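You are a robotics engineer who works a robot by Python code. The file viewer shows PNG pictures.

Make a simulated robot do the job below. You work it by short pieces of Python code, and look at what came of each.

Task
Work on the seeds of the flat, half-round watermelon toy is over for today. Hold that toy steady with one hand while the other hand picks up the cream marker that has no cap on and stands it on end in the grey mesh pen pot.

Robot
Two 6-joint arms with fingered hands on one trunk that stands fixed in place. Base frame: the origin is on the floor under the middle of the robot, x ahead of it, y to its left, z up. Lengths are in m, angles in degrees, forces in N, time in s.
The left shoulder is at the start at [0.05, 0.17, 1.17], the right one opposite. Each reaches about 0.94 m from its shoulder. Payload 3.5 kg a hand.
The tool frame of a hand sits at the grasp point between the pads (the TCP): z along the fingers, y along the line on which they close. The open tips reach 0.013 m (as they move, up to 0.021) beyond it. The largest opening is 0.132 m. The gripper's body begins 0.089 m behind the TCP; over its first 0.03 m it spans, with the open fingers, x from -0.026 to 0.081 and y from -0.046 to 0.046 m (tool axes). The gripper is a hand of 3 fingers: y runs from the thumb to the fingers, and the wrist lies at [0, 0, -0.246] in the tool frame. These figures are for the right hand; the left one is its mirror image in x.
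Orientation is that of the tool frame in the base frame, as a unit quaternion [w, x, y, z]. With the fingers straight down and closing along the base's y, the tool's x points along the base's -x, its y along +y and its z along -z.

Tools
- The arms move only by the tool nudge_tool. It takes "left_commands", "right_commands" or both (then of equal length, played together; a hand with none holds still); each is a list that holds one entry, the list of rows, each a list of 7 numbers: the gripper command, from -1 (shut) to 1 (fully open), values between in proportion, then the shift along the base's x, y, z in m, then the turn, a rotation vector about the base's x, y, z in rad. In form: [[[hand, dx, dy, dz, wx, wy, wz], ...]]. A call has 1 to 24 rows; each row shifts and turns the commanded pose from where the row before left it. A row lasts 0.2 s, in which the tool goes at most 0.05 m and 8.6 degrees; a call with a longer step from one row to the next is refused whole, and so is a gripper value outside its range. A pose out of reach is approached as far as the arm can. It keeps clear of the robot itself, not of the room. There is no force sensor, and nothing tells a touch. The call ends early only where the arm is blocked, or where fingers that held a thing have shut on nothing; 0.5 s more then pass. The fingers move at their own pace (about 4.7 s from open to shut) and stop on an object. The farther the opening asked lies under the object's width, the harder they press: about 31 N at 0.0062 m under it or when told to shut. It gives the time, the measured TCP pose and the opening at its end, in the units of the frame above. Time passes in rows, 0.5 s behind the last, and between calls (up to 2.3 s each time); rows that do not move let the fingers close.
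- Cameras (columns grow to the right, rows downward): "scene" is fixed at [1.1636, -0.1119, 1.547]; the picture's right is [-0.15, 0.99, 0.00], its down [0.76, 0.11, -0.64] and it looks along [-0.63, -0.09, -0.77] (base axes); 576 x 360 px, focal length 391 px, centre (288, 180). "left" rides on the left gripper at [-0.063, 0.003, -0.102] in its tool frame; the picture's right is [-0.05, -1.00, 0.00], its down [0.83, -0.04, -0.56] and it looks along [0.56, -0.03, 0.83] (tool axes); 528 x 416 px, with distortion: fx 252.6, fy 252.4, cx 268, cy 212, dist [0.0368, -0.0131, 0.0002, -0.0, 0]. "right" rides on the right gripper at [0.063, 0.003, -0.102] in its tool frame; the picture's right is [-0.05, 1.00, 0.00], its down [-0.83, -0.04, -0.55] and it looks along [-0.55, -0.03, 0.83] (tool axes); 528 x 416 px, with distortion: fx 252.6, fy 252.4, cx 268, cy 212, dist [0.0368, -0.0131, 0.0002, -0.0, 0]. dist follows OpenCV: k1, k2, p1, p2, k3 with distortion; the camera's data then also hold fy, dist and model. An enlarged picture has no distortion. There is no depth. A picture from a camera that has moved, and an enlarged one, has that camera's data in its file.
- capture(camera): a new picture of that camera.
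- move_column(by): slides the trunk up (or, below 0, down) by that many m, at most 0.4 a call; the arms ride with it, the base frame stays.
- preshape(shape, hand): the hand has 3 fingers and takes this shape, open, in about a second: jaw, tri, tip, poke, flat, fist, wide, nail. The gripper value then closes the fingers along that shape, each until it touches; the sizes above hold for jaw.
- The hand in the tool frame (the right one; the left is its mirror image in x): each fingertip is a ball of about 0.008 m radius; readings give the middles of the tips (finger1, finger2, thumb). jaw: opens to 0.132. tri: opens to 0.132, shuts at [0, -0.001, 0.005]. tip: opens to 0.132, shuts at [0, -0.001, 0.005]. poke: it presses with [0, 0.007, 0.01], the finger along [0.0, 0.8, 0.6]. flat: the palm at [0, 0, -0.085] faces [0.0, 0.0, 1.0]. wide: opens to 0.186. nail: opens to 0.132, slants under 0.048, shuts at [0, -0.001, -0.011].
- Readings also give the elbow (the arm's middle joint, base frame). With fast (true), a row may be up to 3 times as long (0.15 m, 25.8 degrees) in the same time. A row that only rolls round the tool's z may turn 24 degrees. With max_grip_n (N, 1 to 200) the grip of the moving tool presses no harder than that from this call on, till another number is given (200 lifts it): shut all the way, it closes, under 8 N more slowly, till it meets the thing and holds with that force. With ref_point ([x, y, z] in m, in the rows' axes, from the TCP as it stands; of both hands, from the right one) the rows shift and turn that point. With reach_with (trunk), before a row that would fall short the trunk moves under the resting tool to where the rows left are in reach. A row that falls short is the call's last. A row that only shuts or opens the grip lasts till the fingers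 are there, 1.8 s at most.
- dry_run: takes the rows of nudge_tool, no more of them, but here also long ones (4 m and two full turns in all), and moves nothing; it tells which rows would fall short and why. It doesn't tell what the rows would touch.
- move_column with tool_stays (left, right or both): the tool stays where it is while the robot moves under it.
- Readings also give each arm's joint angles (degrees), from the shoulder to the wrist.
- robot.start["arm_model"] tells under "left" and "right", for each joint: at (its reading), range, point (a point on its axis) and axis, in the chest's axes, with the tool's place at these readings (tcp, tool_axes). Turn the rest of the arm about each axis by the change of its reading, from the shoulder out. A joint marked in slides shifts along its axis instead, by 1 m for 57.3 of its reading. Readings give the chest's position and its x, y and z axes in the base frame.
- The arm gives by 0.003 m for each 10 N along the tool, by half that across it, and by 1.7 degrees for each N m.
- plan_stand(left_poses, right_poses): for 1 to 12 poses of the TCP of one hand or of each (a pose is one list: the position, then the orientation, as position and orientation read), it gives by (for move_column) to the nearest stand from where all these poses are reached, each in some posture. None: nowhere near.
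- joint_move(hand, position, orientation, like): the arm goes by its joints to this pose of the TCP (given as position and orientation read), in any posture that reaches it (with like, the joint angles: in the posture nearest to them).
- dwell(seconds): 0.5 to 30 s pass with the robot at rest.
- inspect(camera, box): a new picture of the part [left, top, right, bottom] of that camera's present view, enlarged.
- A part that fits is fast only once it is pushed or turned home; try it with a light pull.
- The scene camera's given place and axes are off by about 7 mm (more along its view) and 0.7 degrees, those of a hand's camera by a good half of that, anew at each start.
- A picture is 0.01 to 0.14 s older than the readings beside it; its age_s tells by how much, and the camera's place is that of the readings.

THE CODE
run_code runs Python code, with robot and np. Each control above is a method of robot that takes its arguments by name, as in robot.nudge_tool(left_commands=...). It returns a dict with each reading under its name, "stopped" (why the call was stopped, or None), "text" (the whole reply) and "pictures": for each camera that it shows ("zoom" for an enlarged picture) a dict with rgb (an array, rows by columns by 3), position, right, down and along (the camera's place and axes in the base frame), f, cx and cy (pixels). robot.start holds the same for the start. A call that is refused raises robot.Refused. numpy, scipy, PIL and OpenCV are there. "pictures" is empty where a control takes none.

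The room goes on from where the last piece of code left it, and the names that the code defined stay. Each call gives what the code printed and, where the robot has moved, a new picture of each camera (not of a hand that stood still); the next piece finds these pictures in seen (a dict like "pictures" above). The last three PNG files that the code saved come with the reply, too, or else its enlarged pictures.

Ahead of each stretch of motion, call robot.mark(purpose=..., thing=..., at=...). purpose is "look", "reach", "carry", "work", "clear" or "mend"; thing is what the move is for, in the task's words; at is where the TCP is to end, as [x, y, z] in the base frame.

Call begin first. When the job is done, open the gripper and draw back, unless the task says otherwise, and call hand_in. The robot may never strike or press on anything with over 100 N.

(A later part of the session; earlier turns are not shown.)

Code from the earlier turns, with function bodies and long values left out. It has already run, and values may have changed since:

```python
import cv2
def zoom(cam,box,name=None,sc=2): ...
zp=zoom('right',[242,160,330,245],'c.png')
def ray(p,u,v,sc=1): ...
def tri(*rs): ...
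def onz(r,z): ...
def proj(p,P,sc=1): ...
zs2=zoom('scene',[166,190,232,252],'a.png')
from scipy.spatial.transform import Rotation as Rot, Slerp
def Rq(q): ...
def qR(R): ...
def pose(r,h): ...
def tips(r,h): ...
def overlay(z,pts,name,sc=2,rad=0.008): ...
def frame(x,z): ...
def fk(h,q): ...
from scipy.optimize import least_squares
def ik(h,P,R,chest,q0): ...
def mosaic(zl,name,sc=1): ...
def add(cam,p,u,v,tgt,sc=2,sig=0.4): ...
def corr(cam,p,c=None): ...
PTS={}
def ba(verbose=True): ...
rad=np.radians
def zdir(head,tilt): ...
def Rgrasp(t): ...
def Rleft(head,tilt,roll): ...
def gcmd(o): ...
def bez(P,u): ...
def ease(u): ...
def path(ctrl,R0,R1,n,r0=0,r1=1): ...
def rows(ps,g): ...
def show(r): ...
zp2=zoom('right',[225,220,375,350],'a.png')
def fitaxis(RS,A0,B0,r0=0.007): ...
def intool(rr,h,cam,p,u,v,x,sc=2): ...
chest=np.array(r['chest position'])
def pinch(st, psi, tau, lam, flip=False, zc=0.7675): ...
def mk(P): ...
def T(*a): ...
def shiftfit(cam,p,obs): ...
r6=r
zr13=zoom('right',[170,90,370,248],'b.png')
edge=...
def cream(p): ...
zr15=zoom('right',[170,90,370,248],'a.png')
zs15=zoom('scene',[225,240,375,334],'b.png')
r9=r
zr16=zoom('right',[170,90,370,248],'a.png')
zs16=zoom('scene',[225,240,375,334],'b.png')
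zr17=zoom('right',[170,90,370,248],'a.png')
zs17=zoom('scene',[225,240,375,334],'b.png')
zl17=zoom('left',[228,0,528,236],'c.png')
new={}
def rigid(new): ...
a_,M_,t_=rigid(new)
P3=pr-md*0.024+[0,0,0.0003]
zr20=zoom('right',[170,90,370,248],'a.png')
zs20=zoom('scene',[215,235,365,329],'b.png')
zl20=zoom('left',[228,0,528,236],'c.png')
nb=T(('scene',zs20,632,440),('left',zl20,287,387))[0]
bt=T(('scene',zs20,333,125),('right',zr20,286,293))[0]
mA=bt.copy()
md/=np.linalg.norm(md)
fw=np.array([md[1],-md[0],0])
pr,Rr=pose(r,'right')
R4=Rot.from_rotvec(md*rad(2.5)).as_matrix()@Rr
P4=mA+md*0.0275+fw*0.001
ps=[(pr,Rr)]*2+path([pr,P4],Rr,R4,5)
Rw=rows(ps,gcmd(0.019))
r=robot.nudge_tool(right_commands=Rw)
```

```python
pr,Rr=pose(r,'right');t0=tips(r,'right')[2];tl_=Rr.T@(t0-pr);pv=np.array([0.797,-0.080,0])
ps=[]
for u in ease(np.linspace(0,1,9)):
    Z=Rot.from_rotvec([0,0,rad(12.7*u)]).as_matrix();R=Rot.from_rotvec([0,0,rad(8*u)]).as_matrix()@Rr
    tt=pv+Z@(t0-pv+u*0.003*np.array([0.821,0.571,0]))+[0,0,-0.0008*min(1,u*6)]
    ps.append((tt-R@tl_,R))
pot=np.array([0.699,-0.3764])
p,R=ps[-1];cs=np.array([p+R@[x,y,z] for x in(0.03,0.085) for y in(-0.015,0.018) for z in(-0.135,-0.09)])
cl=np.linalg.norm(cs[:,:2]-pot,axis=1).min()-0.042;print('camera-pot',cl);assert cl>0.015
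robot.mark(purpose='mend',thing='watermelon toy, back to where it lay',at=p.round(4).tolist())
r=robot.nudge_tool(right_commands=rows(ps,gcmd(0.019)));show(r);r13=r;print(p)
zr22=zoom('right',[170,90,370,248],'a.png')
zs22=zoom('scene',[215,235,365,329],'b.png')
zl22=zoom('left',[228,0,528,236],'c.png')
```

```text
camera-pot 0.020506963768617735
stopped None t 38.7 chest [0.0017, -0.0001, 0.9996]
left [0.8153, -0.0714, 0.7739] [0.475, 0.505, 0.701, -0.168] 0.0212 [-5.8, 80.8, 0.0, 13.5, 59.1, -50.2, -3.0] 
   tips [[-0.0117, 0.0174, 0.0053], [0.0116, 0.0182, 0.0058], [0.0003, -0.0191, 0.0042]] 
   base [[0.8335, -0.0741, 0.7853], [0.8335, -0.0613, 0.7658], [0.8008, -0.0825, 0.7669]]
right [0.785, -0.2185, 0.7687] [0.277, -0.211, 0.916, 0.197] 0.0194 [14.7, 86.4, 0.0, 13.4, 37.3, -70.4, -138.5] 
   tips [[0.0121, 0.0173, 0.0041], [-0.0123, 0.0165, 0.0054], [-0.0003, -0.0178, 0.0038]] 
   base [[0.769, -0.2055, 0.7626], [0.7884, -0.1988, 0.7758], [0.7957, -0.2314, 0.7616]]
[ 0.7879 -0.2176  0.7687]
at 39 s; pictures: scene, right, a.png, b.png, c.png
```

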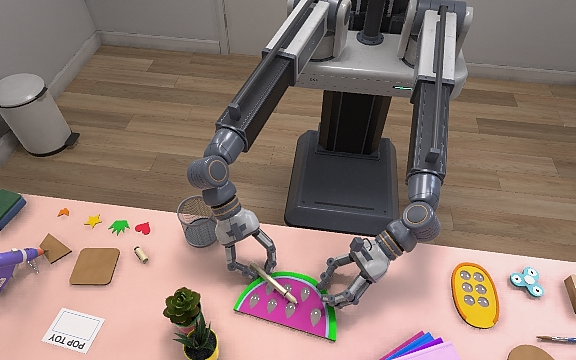

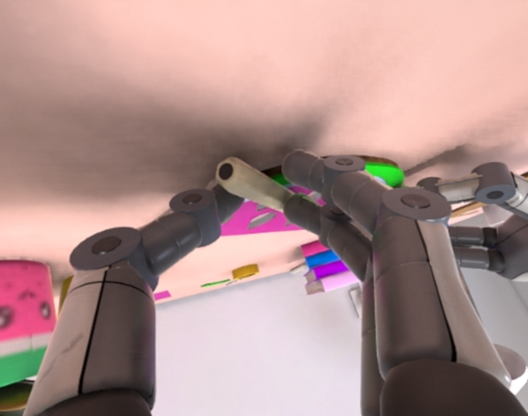

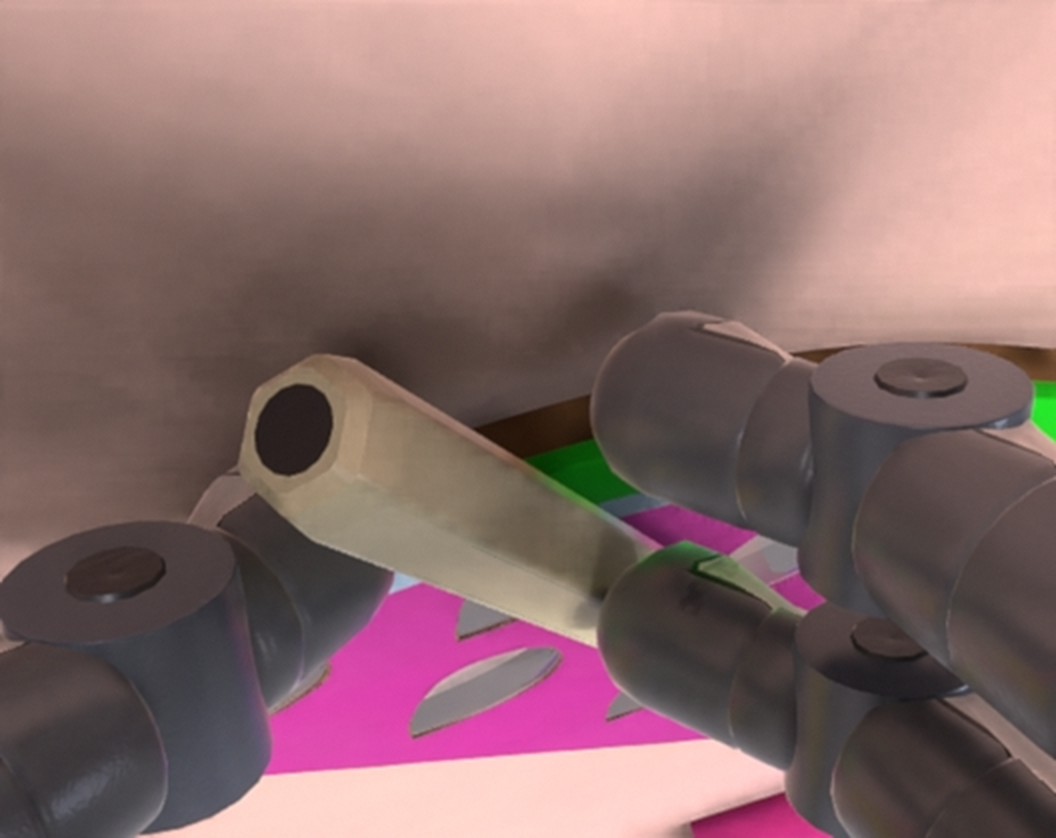

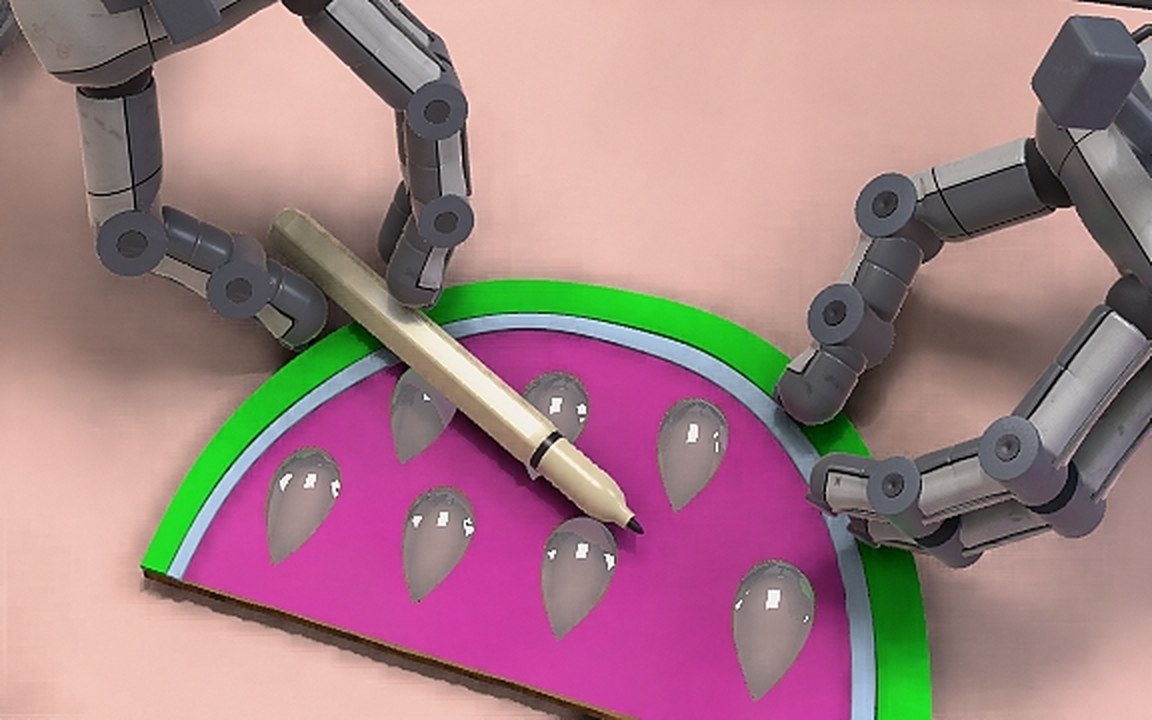

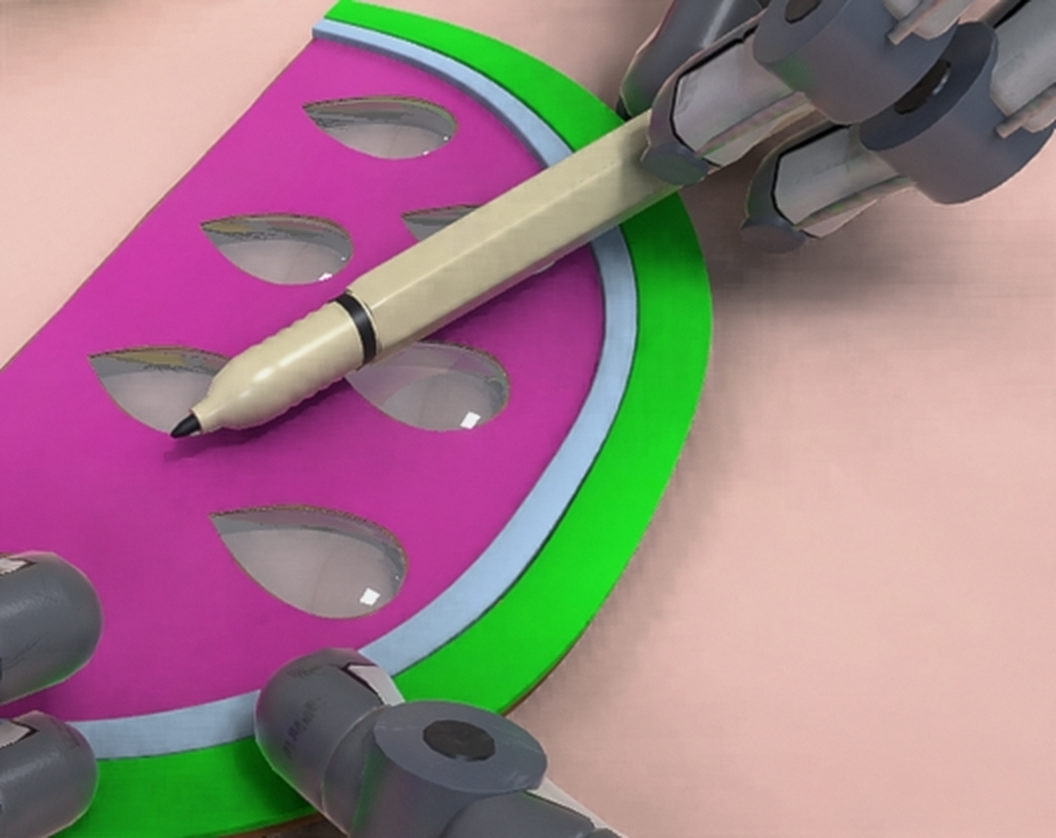

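```python
new={}
for n,a,b in [('s1',(274,566),(301,108)),('s2',(417,602),(199,225)),('s3',(559,640),(88,356)),('u1',(403,464),(400,213)),('u3',(677,513),(209,515))]:
    new[n]=T(('scene',zs22,*a),('left',zl22,*b))[0];print(n,PTS[n],new[n])
rigid(new)
nb=T(('scene',zs22,642,532),('left',zl22,172,434))[0];bt=T(('scene',zs22,281,220),('right',zr22,294,430))[0];rg=T(('scene',zs22,548,450),('left',zl22,353,327))[0];print(nb,rg,bt)
mA=bt.copy();md=nb-bt;md[2]=0;md/=np.linalg.norm(md);fw=np.array([md[1],-md[0],0]);print(np.degrees(np.arctan2(md[1],md[0])))
print([mk(t) for t in tips(r,'right')])
pr,Rr=pose(r,'right')
for w in(0.0135,):print([mk(pr+Rr@np.array(t)) for t in ([0.012,w-.0005,0.005],[-0.012,w-.0005,0.005],[0,-w-.0005,0.004])])
# marker axis in the tool frame from the hand camera alone, failed grip against now
def axis_tool(rr,p,pts,butt,rb,rm=0.0064):
    P,R=pose(rr,'right');q=corr('right',p);o,e=ray(q,*butt,2)
    rs=[ray(q,*uv,2)[1] for uv in pts];n1=np.cross(rs[0],rs[1]);n2=np.cross(rs[2],rs[3]);n1/=np.linalg.norm(n1);n2/=np.linalg.norm(n2)
    if n1@rs[2]<0:n1=-n1
    if n2@rs[0]<0:n2=-n2
    dd=np.cross(n1,n2);dd/=np.linalg.norm(dd);dd*=np.sign(dd@e);t=2*rm/(e@(n1+n2))
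    return R.T@(o+e*t-P),R.T@dd
for rr,p,pts,b in[(r6,zr13,[(450,338),(700,556),(370,476),(555,579)],(339,355)),(r9,zr16,[(440,319),(505,369),(335,440),(530,548)],(314,327)),(r13,zr22,[(410,396),(640,541),(330,547),(595,644)],(294,430))]:
    a,dd=axis_tool(rr,p,pts,b,0);fa=np.array([.012,.013,.005]);th=np.array([0,-.014,.004]);n=np.cross(fa-th,dd);n/=np.linalg.norm(n);n*=np.sign(n[2])
    print(a,dd,'axis beyond pinch line',(a-th)@n)
```

```text
s1 [ 0.8698 -0.2235  0.755 ] [ 0.867  -0.2234  0.7543]
s2 [ 0.8742 -0.1836  0.7551] [ 0.8714 -0.1829  0.7551]
s3 [ 0.8778 -0.1438  0.7553] [ 0.8758 -0.1435  0.755 ]
u1 [ 0.8353 -0.1941  0.7556] [ 0.8333 -0.1936  0.7553]
u3 [ 0.8373 -0.1168  0.7556] [ 0.8359 -0.1162  0.7549]
turn -0.5832385420403133 centre shift [-0.002   0.0006] pivot [0.899  0.0468]
[ 0.8458 -0.1248  0.7621] [ 0.8264 -0.1538  0.7633] [ 0.7696 -0.2417  0.7645]
56.88718144774679
[array([ 0.03  , -0.0202,  0.7626]), array([ 0.0463, -0.0077,  0.7758]), array([0.0229, 0.0163, 0.7616])]
[array([ 0.0288, -0.0164,  0.7609]), array([ 0.0443, -0.0048,  0.7751]), array([0.0244, 0.0128, 0.7622])]
[ 0.0238 -0.0096 -0.0095] [-0.65    0.3162  0.691 ] axis beyond pinch line 0.003686729068736475
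[ 0.0244 -0.0101 -0.0073] [-0.6698  0.4446  0.5947] axis beyond pinch line 0.0029146491494136547
[ 0.0227 -0.0125 -0.0193] [-0.6314  0.3566  0.6886] axis beyond pinch line -0.00331778235875866
at 39 s; pictures: none, as the robot has not moved
```

```python
pr,Rr=pose(r,'right')
robot.mark(purpose='reach',thing='cream marker without a cap',at=(pr+[-0.002,-0.001,0.0007]).round(4).tolist())
r=robot.nudge_tool(right_commands=[[[gcmd(0.019),-0.0025,-0.0015,0.0005,0,0,0],[-1,-0.0012,-0.001,0.0002,0,0,0],[-1,0,0,0,0,0,0]]],max_grip_n=5);show(r);r14=r
zr23=zoom('right',[170,90,370,248],'a.png')
zs23=zoom('scene',[215,235,365,329],'b.png')
zl23=zoom('left',[228,0,528,236],'c.png')
```

```text
stopped None t 39.8 chest [0.0021, -0.0, 0.9995]
left [0.8162, -0.071, 0.7741] [0.475, 0.505, 0.701, -0.168] 0.02 [-5.8, 80.8, 0.0, 13.4, 59.1, -50.2, -3.0] 
   tips [[-0.0117, 0.0174, 0.0053], [0.0125, 0.0166, 0.0046], [0.0003, -0.0191, 0.0042]] 
   base [[0.8344, -0.0737, 0.7855], [0.8324, -0.0602, 0.7654], [0.8017, -0.0821, 0.7671]]
right [0.7818, -0.2204, 0.7683] [0.277, -0.212, 0.916, 0.197] 0.0076 [15.0, 86.3, 0.0, 13.3, 37.4, -70.5, -138.8] 
   tips [[0.0119, 0.0114, 0.0049], [-0.0126, 0.0137, 0.0056], [-0.0007, -0.0129, 0.0052]] 
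   base [[0.7692, -0.2119, 0.7603], [0.7869, -0.2028, 0.7748], [0.791, -0.2285, 0.7616]]
at 40 s; pictures: scene, right, a.png, b.png, c.png
```

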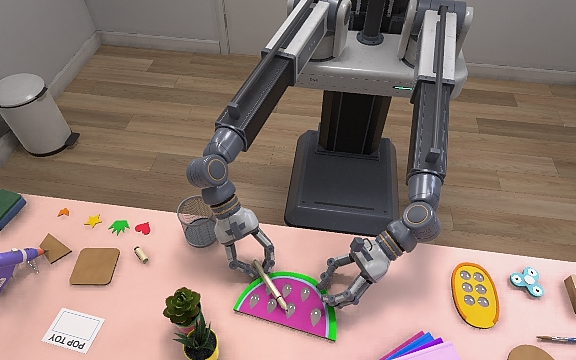

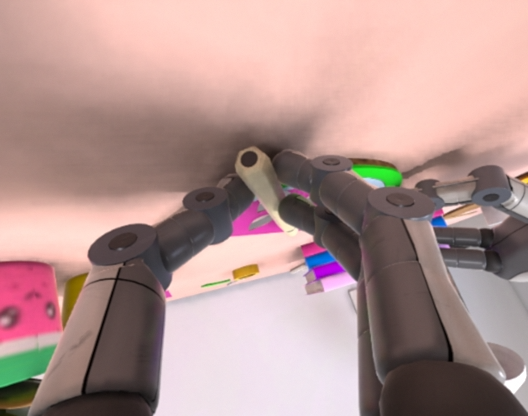

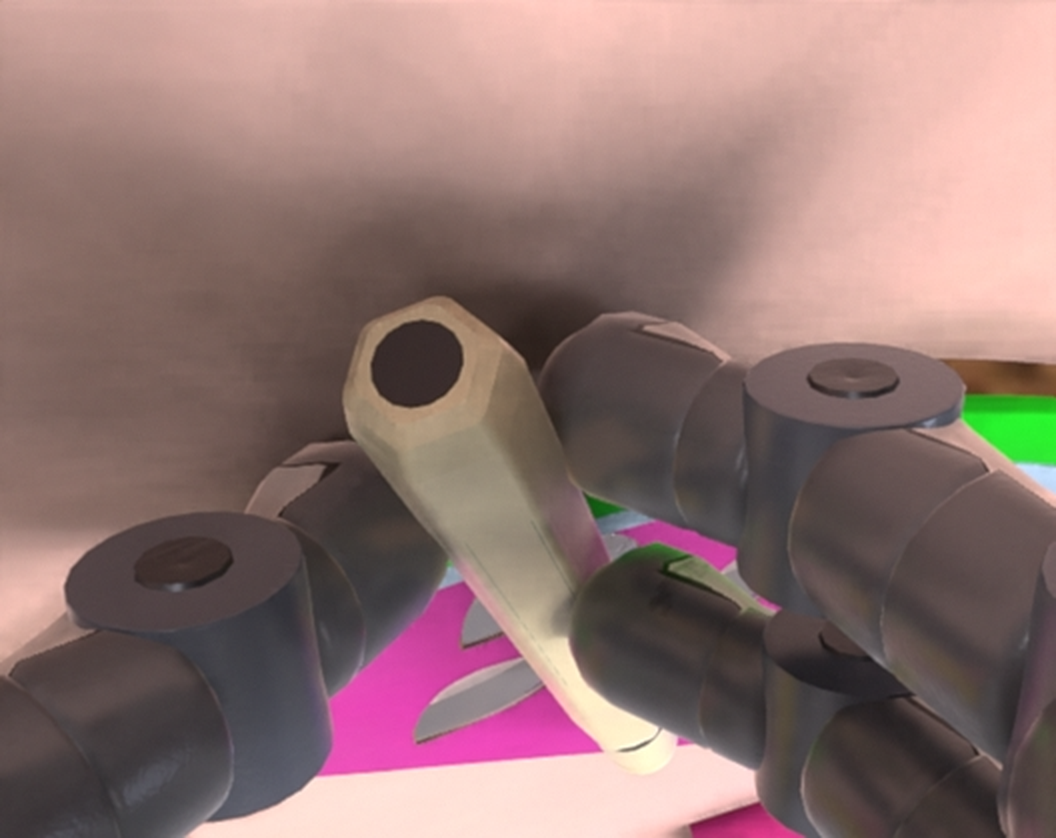

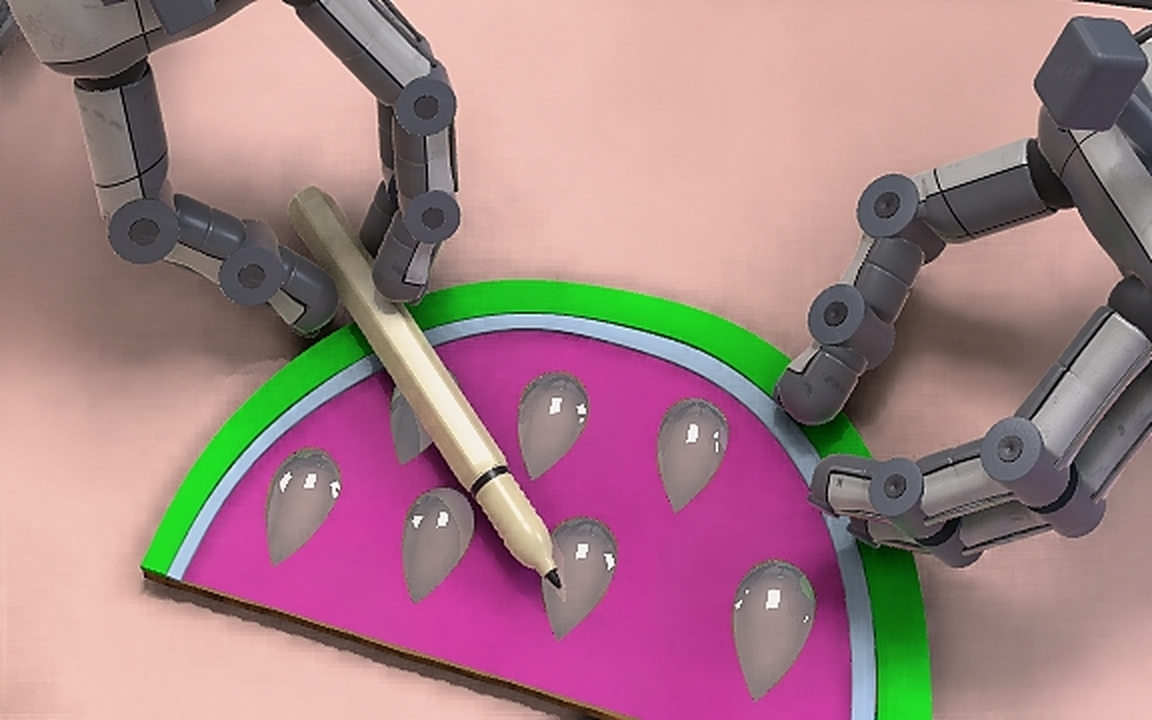

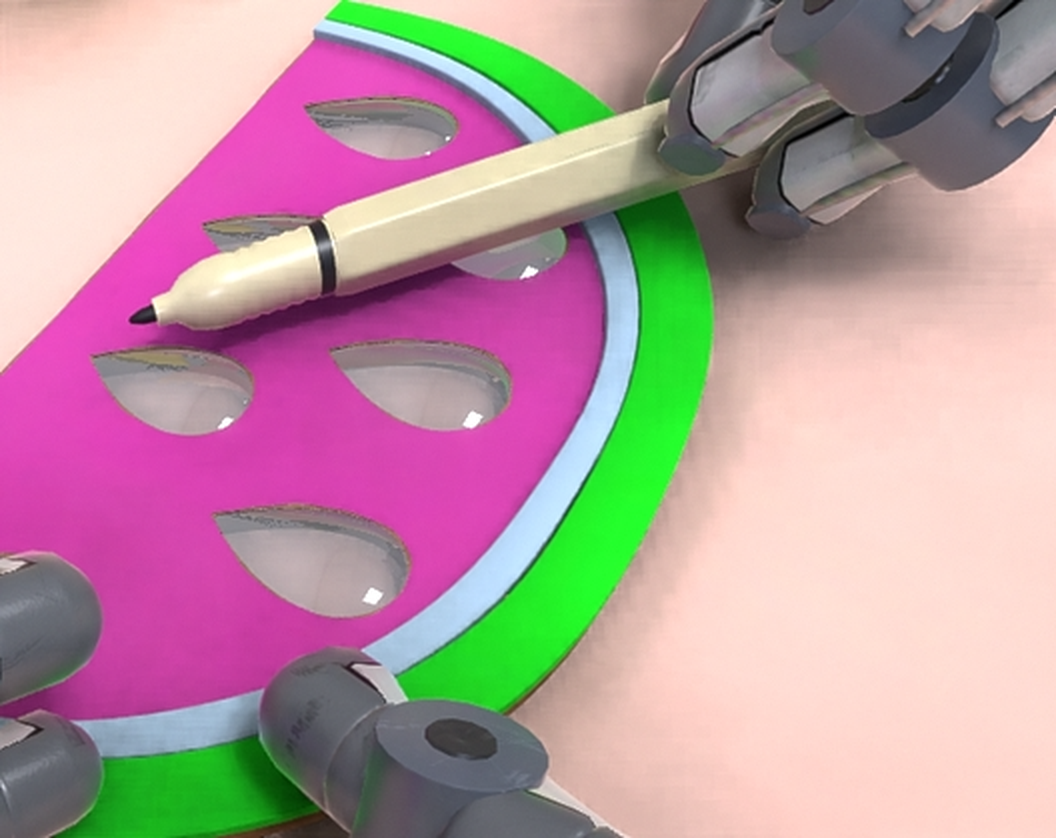

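```python
pr,Rr=pose(r,'right')
e=pr+np.array([-0.003,0.0,0.04])
robot.mark(purpose='carry',thing='cream marker without a cap',at=e.round(4).tolist())
r=robot.nudge_tool(right_commands=rows(path([pr,e],Rr,Rr,7),-1));show(r);r15=r
zr24=zoom('right',[170,90,370,248],'a.png')
zs24=zoom('scene',[215,225,365,319],'b.png')
zl24=zoom('left',[228,0,528,236],'c.png')
```

```text
stopped None t 41.6 chest [0.0021, -0.0001, 0.9995]
left [0.8161, -0.0713, 0.7738] [0.475, 0.504, 0.702, -0.168] 0.0217 [-5.8, 80.8, 0.0, 13.5, 59.2, -50.4, -3.0] 
   tips [[-0.0117, 0.0174, 0.0053], [0.0119, 0.0203, 0.0051], [0.0003, -0.0191, 0.0042]] 
   base [[0.8343, -0.0739, 0.7852], [0.8357, -0.0596, 0.7663], [0.8016, -0.0825, 0.7668]]
right [0.7797, -0.2208, 0.8083] [0.275, -0.211, 0.917, 0.197] 0.0072 [15.1, 89.8, 0.0, 13.0, 36.7, -73.4, -136.7] 
   tips [[0.0119, 0.0114, 0.0049], [-0.0119, 0.0127, 0.005], [0.0005, -0.0126, 0.0041]] 
   base [[0.7671, -0.2123, 0.8003], [0.7846, -0.2045, 0.8146], [0.7873, -0.2295, 0.8018]]
at 42 s; pictures: scene, right, a.png, b.png, c.png
```

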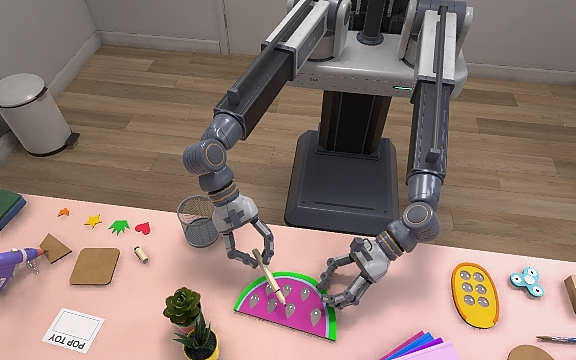

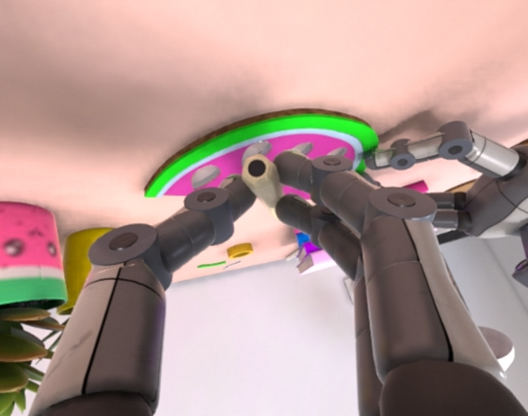

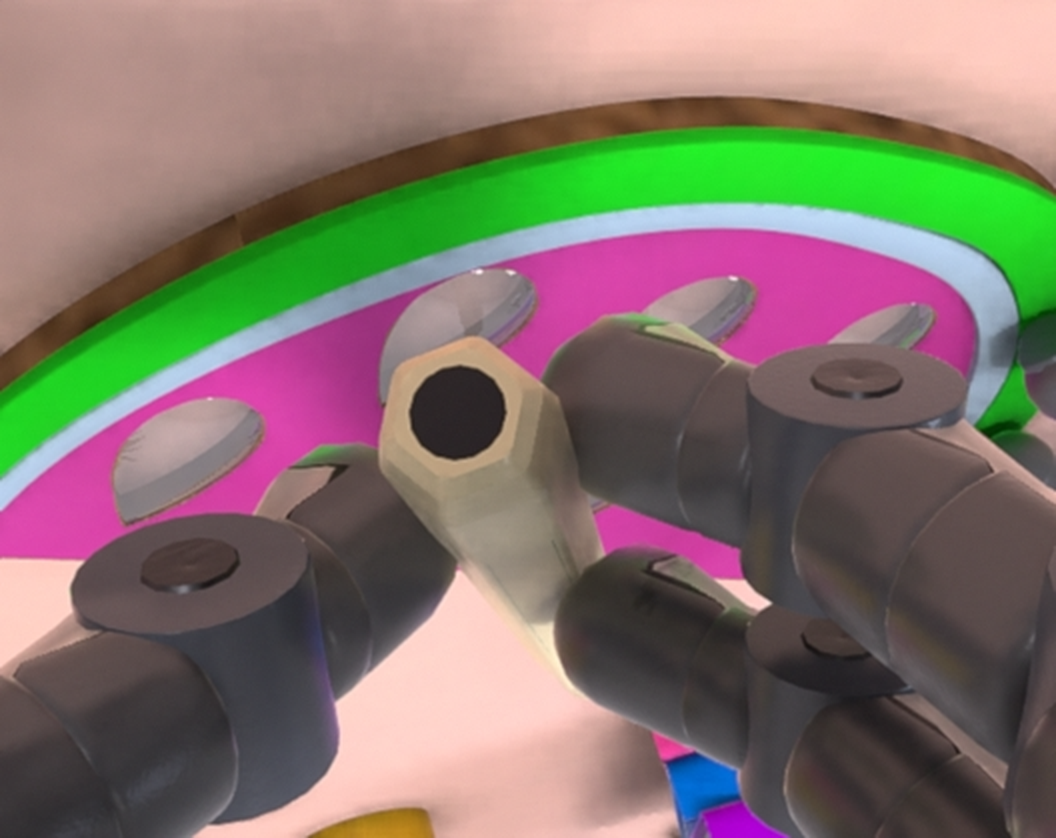

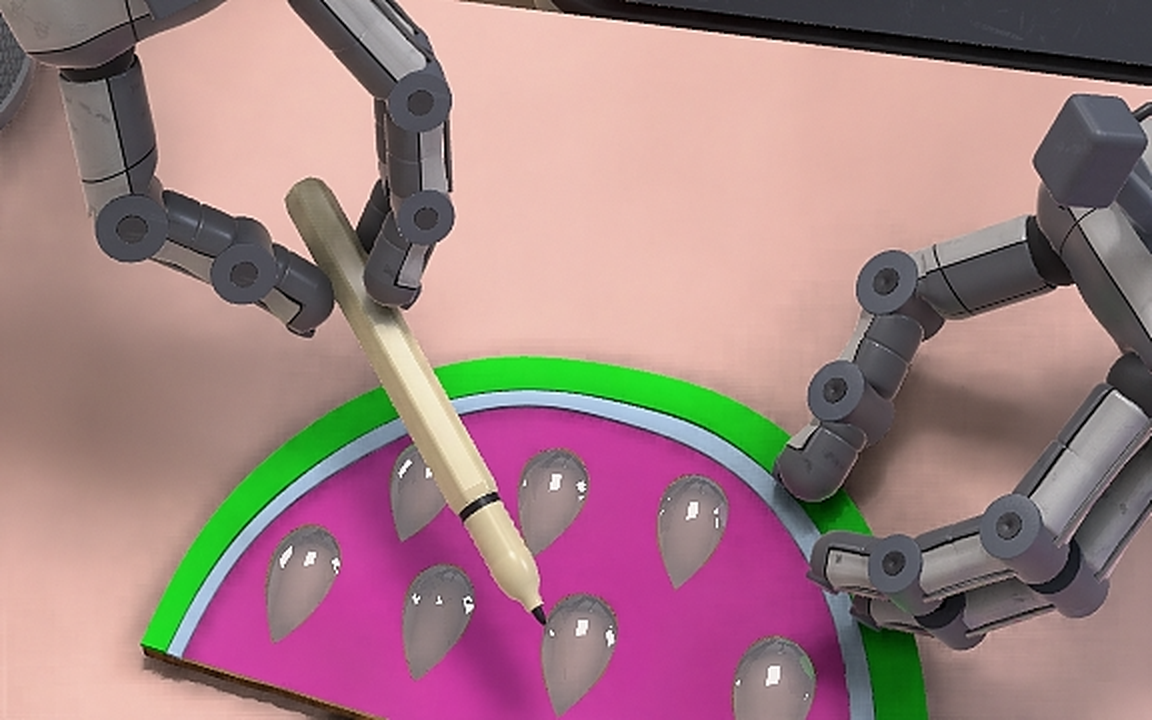

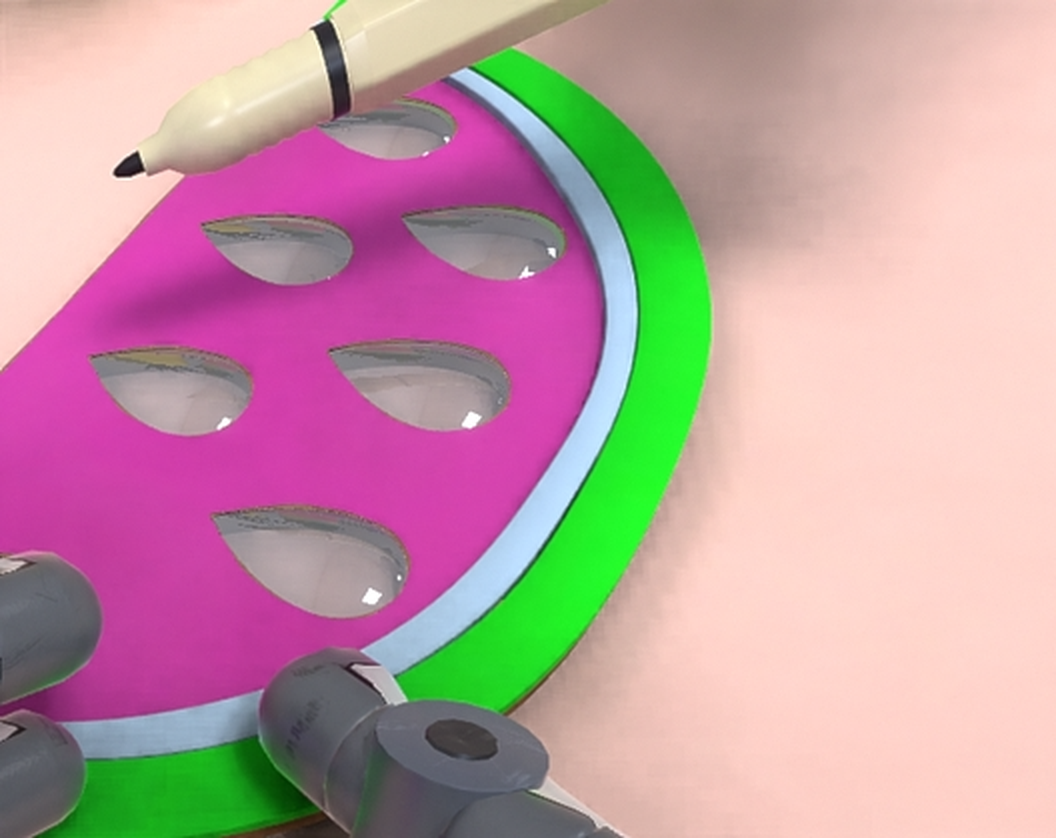

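```python
z=zoom('right',[170,90,370,248]);print('drift',np.abs(cv2.GaussianBlur(z['rgb'].astype(np.float32),(0,0),1.5)-cv2.GaussianBlur(zr24['rgb'].astype(np.float32),(0,0),1.5)).max())
nb=T(('scene',zs24,545,622),('left',zl24,115,174));bt=T(('scene',zs24,304,190),('right',zr24,457,412));print(nb,bt,np.linalg.norm(nb[0]-bt[0]))
pr,Rr=pose(r,'right');nt=Rr.T@(nb[0]-pr);btt=Rr.T@(bt[0]-pr);dt=(nt-btt)/np.linalg.norm(nt-btt);print(nt,btt,dt)
for t in r['right_fingertips']:
    q=np.array(t)-nt;print('from nib',-q@dt,'offset',q-dt*(q@dt))
# pot rim: inner edge of the top ring
def circfit(rs,x0):
    def f(x):return np.array([np.linalg.norm(onz(a,x[2])[:2]-x[:2])-x[3] for a in rs])*1000
    q=least_squares(f,x0,x_scale=.001);return q.x,q.fun.round(1)
outer=[('scene',zs2,[(321,250),(350,168),(440,95),(560,64),(680,90),(745,160)]),('right',zp2,[(236,660),(290,750),(400,797),(520,810),(680,778),(780,695)]),('right',zp,[(266,570),(320,695),(430,763),(540,776),(690,732),(790,610)])]
print('outer rim',circfit([ray(corr(c,p),*uv,2) for c,p,l in outer for uv in l],[.699,-.376,.845,.04]))
inner=[('scene',zs2,[(360,335),(420,385),(500,399),(600,380),(690,320)]),('right',zp2,[(300,560),(400,508),(520,488),(660,503),(745,555)]),('right',zp,[(340,435),(420,378),(540,351),(660,374),(745,440)])]
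print('inner rim',circfit([ray(corr(c,p),*uv,2) for c,p,l in inner for uv in l],[.699,-.376,.845,.04]))
base=[('scene',zs2,[(460,615),(520,661),(600,675),(700,647),(780,570)]),('right',zp2,[(290,125),(370,62),(480,36),(600,66),(665,130)]),('right',zp,[(320,160),(400,90),(510,64),(630,100),(695,165)])]
print('base',circfit([ray(corr(c,p),*uv,2) for c,p,l in base for uv in l],[.699,-.376,.75,.04]))
def align(a,b):
    v=np.cross(a,b);return Rot.from_rotvec(v/np.linalg.norm(v)*np.arctan2(np.linalg.norm(v),a@b)).as_matrix()
def Rput(hh,lh,lean):
    R=frame([np.cos(rad(hh)),np.sin(rad(hh)),0],[0,0,-1])@frame([1,0,0],dt).T
    up=np.array([np.sin(rad(lean))*np.cos(rad(lh)),np.sin(rad(lean))*np.sin(rad(lh)),np.cos(rad(lean))])
    return align(np.array([0,0,1.]),up)@R
for hh in (215,225,235):
  for lh in (160,180,200):
    for lean in (14,18):
        R=Rput(hh,lh,lean);u=np.array([np.cos(rad(lh)),np.sin(rad(lh)),0]);c=np.array([.699,-.3764,0])
        q1=ik('right',c+u*0.008+[0,0,0.865]-R@nt,R,chest,[10,100,0,14,-30,-90,-150]);q2=ik('right',c-u*0.01+[0,0,0.755]-R@nt,R,chest,q1)
        print(hh,lh,lean,round(np.degrees(Rot.from_matrix(R@Rr.T).magnitude())),q1.round(1),q2.round(1))
```

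```text
drift 18.624466
(array([ 0.8644, -0.149 ,  0.7898]), [0.0005, 0.0005]) (array([ 0.7577, -0.2347,  0.8075]), [0.0008, 0.0008]) 0.13798366594978434
[-0.0735  0.0133  0.0842] [ 0.0211 -0.0009 -0.0152] [-0.6853  0.1031  0.7209]
from nib 0.11592698434331294 offset [0.006  0.01   0.0042]
from nib 0.0994100361463094 offset [-0.0065  0.0096 -0.0076]
from nib 0.11116651556407744 offset [-0.0022 -0.0145  0.    ]
outer rim (array([ 0.6999, -0.3764,  0.8481,  0.0405]), array([ 0.1,  0.2, -0.6, -0.7,  0.1,  0.7,  1.2,  1. ,  0.1,  0.3,  0.7,
       -0.8, -0.2, -0.8, -0.8, -0.7,  0. ,  0.2]))
inner rim (array([ 0.6997, -0.3767,  0.848 ,  0.0388]), array([-0.5,  0.6,  0.2, -0. , -0.2,  0.6,  0.1, -0.3, -0. , -1. , -0.8,
       -0.1,  0.5,  0.8,  0.4]))
base (array([ 0.6998, -0.3764,  0.7507,  0.0401]), array([-0.8,  0.4,  0.8,  0.3, -1.1, -0.1, -0.5, -0.3, -0.6, -0.5, -0.2,
        0.6,  0.9,  0.6,  0.6]))
215 160 14 80 [   4.4  103.1    0.    16.9  -40.6 -115.2 -141.4] [   4.8   94.2    0.    17.   -38.4 -108.1 -135.6]
215 160 18 79 [   3.9  103.4    0.    15.8  -40.7 -112.7 -138.7] [   4.3   94.2    0.    15.8  -38.7 -105.3 -132.9]
215 180 14 75 [   6.7  104.1    0.    16.9  -36.  -114.7 -143.3] [   6.5   95.2    0.    16.8  -34.  -107.5 -137.7]
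215 180 18 73 [   6.9  104.8    0.    15.7  -34.7 -111.9 -141.3] [   6.7   95.5    0.    15.6  -33.  -104.4 -135.7]
215 200 14 72 [   8.9  104.6    0.    17.4  -32.  -115.4 -146. ] [   8.2   95.8    0.    17.2  -30.1 -108.2 -140.5]
215 200 18 69 [   9.9  105.4    0.    16.4  -29.4 -112.9 -144.9] [   9.1   96.4    0.    16.1  -27.8 -105.3 -139.6]
225 160 14 83 [   2.9  103.     0.    15.5  -43.8 -109.9 -148.7] [   3.3   93.7    0.    15.5  -42.  -102.8 -142.5]
225 160 18 82 [   2.4  103.1    0.    14.4  -44.1 -107.4 -145.8] [   2.9   93.6    0.    14.4  -42.6 -100.2 -139.5]
225 180 14 79 [   5.3  104.2    0.    15.4  -39.1 -109.3 -150.6] [   5.1   94.9    0.    15.4  -37.4 -102.  -144.5]
225 180 18 77 [   5.4  104.7    0.    14.3  -38.  -106.5 -148.4] [   5.3   95.1    0.    14.2  -36.7  -99.  -142.3]
225 200 14 75 [   7.6  104.9    0.    16.   -34.8 -109.9 -153.3] [   6.9   95.7    0.    15.7  -33.2 -102.7 -147.4]
225 200 18 72 [   8.5  105.6    0.    14.9  -32.3 -107.4 -152. ] [   7.8   96.2    0.    14.6  -31.1  -99.7 -146.3]
235 160 14 87 [   1.7  102.9    0.    13.9  -46.2 -104.1 -155.7] [   2.2   93.3    0.    14.   -44.9  -97.  -149.1]
235 160 18 87 [   1.2  102.8    0.    12.8  -46.9 -101.6 -152.7] [   1.7   92.9    0.    12.9  -45.8  -94.4 -145.8]
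235 180 14 83 [   4.2  104.2    0.    13.8  -41.3 -103.4 -157.6] [   4.    94.5    0.    13.8  -40.2  -96.1 -151.1]
235 180 18 81 [   4.3  104.6    0.    12.7  -40.4 -100.6 -155.2] [   4.2   94.6    0.    12.6  -39.7  -93.  -148.6]
235 200 14 79 [   6.6  105.1    0.    14.3  -36.7 -103.9 -160.4] [   5.9   95.5    0.    14.1  -35.7  -96.6 -154.1]
235 200 18 76 [   7.5  105.7    0.    13.3  -34.4 -101.4 -158.9] [   6.8   95.9    0.    13.   -33.7  -93.6 -152.8]
at 42 s; pictures: 140_zoom.png
```

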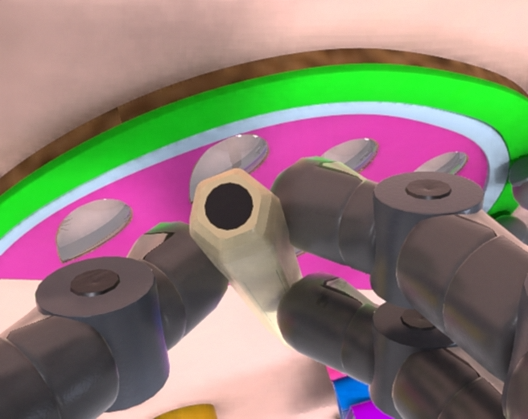

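```python
pc=np.array([0.6998,-0.3765,0]);lh=198;u=np.array([np.cos(rad(lh)),np.sin(rad(lh)),0])
RP=Rput(232,lh,15);PP=pc+u*0.006+[0,0,0.866]-RP@nt
ps=path([pr,pr+[-0.01,-0.005,0.09],PP+[0.04,0.07,0.012],PP],Rr,RP,18,0,0.9)
q=np.array(r['right_joint angles'])
for p,R in ps:
    n_=p+R@nt;cs=np.array([p+R@[x,y,z] for x in(0.03,0.085) for y in(-0.015,0.018) for z in(-0.135,-0.09)])
    cc=np.hypot(np.maximum(np.linalg.norm(cs[:,:2]-pc[:2],axis=1)-0.041,0),np.maximum(cs[:,2]-0.848,0)).min()
    cn=np.hypot(max(np.linalg.norm(n_[:2]-pc[:2])-0.041,0),max(n_[2]-0.848,0))
    q=ik('right',p,R,chest,q);print(n_,round(cc,3),round(cn,3),q.round(0));assert cc>0.012 and cn>0.012
Rw=rows(ps,-1);t=robot.dry_run(right_commands=Rw)['text'];print(t);assert t.startswith('every')
robot.mark(purpose='carry',thing='cream marker without a cap, to the grey mesh pen pot',at=PP.round(4).tolist())
r=robot.nudge_tool(right_commands=Rw);show(r);r16=r
zr25=zoom('right',[170,90,370,248],'a.png')
zs25=zoom('scene',[110,135,290,250],'b.png')
```

```text
[ 0.8644 -0.149   0.7898] 0.026 0.24 [  15.   90.    0.   13.   37.  -73. -137.]
[ 0.8637 -0.149   0.7908] 0.028 0.239 [  15.   90.    0.   13.   36.  -74. -136.]
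[ 0.8616 -0.1496  0.7935] 0.036 0.238 [  14.   91.    0.   13.   33.  -75. -135.]
[ 0.8578 -0.1513  0.7978] 0.035 0.234 [  14.   93.    0.   13.   29.  -78. -134.]
[ 0.8519 -0.1553  0.8036] 0.045 0.227 [  13.   95.    0.   14.   25.  -81. -133.]
[ 0.8438 -0.1624  0.8105] 0.065 0.217 [  11.   97.    0.   14.   19.  -84. -133.]
[ 0.8331 -0.1733  0.8184] 0.091 0.202 [  10.   99.    0.   15.   14.  -88. -133.]
[ 0.8201 -0.1882  0.8269] 0.12 0.182 [   9.  101.    0.   15.    7.  -93. -134.]
[ 0.8052 -0.207   0.8355] 0.148 0.159 [   8.  103.    0.   16.    1.  -97. -136.]
[ 0.7888 -0.229   0.8438] 0.175 0.131 [   7.  104.    0.   16.   -5. -100. -139.]
[ 0.7719 -0.2531  0.8514] 0.194 0.102 [   6.  105.    0.   16.  -12. -103. -142.]
[ 0.7551 -0.2782  0.8577] 0.204 0.072 [   6.  106.    0.   16.  -18. -105. -145.]
[ 0.7393 -0.3028  0.8625] 0.21 0.045 [   5.  106.    0.   16.  -24. -106. -149.]
[ 0.7252 -0.3256  0.8657] 0.214 0.024 [   5.  106.    0.   16.  -29. -106. -152.]
[ 0.7134 -0.3452  0.8672] 0.215 0.019 [   5.  106.    0.   15.  -32. -106. -154.]
[ 0.7043 -0.3607  0.8674] 0.215 0.019 [   6.  105.    0.   15.  -35. -106. -156.]
[ 0.6983 -0.371   0.8669] 0.214 0.019 [   6.  105.    0.   15.  -36. -105. -157.]
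[ 0.6952 -0.3765  0.8663] 0.214 0.018 [   7.  105.    0.   15.  -36. -105. -157.]
[ 0.6941 -0.3784  0.866 ] 0.213 0.018 [   7.  105.    0.   15.  -36. -105. -158.]
right hand would fall short: row 11 (row 11: joint 3 at its end (1 is at the shoulder); short by 0.023 m and 7.0 degrees; another posture of the arm reaches the last pose; with reach_with the robot looks for a place from which the rows are in reach)
right fingertips at the last pose, as now bent (base frame): [[0.653, -0.388, 0.975], [0.666, -0.372, 0.963], [0.679, -0.393, 0.976]]
Traceback (most recent call last):
  File "code40", line 11, in <module>
    Rw=rows(ps,-1);t=robot.dry_run(right_commands=Rw)['text'];print(t);assert t.startswith('every')
                                                                              ~~~~~~~~~~~~^^^^^^^^^
AssertionError
at 42 s; pictures: scene
```

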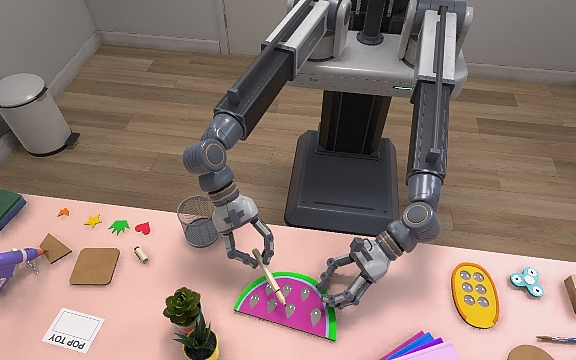

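```python
RP=Rput(234,lh,15);PP=pc+u*0.006+[0,0,0.866]-RP@nt
ps=path([pr,pr+[-0.035,0.0,0.095],PP+[0.012,0.07,0.012],PP],Rr,RP,18,0,0.95)
q=np.array(r['right_joint angles']);Q=[]
for p,R in ps:
    n_=p+R@nt;cs=np.array([p+R@[x,y,z] for x in(0.03,0.085) for y in(-0.015,0.018) for z in(-0.135,-0.09)])
    cc=np.hypot(np.maximum(np.linalg.norm(cs[:,:2]-pc[:2],axis=1)-0.041,0),np.maximum(cs[:,2]-0.848,0)).min()
    cn=np.hypot(max(np.linalg.norm(n_[:2]-pc[:2])-0.041,0),max(n_[2]-0.848,0))
    q=ik('right',p,R,chest,q);Q.append(np.r_[q,cc,cn]);assert cc>0.012 and cn>0.012
print(np.min(Q,0),np.max(Q,0))
Rw=rows(ps,-1);t=robot.dry_run(right_commands=Rw)['text'];print(t);assert t.startswith('every')
robot.mark(purpose='carry',thing='cream marker without a cap, to the grey mesh pen pot',at=PP.round(4).tolist())
r=robot.nudge_tool(right_commands=Rw);show(r);r16=r
zr25=zoom('right',[170,90,370,248],'a.png')
zs25=zoom('scene',[110,135,290,250],'b.png')
zr26=zoom('right',[190,140,400,320],'c.png')
```

```text
[   6.1047   89.6949    0.       13.0499  -36.3947 -105.3595 -158.9203
    0.0261    0.018 ] [  15.0963  106.9321    0.       14.724    36.5611  -73.3894 -133.4165
    0.2168    0.2398]
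every row is in reach
right fingertips at the last pose, as now bent (base frame): [[0.653, -0.388, 0.975], [0.666, -0.372, 0.962], [0.68, -0.392, 0.976]]
stopped None t 45.6 chest [0.0021, -0.0, 0.9995]
left [0.8163, -0.0712, 0.7739] [0.475, 0.504, 0.702, -0.168] 0.0212 [-5.8, 80.8, 0.0, 13.5, 59.2, -50.3, -3.0] 
   tips [[-0.0117, 0.0174, 0.0053], [0.0123, 0.0178, 0.0048], [0.0003, -0.0191, 0.0042]] 
   base [[0.8345, -0.0738, 0.7853], [0.8336, -0.0601, 0.7656], [0.8018, -0.0824, 0.7669]]
right [0.6701, -0.3831, 0.9756] [-0.176, -0.427, 0.854, -0.241] 0.0061 [6.6, 105.4, 0.0, 14.5, -35.9, -104.3, -159.2] 
   tips [[0.0119, 0.0114, 0.0049], [-0.0123, 0.0111, 0.0055], [-0.0002, -0.0106, 0.0045]] 
   base [[0.6535, -0.3876, 0.9746], [0.6676, -0.3725, 0.962], [0.6784, -0.391, 0.9746]]
at 46 s; pictures: scene, right, a.png, b.png, c.png
```

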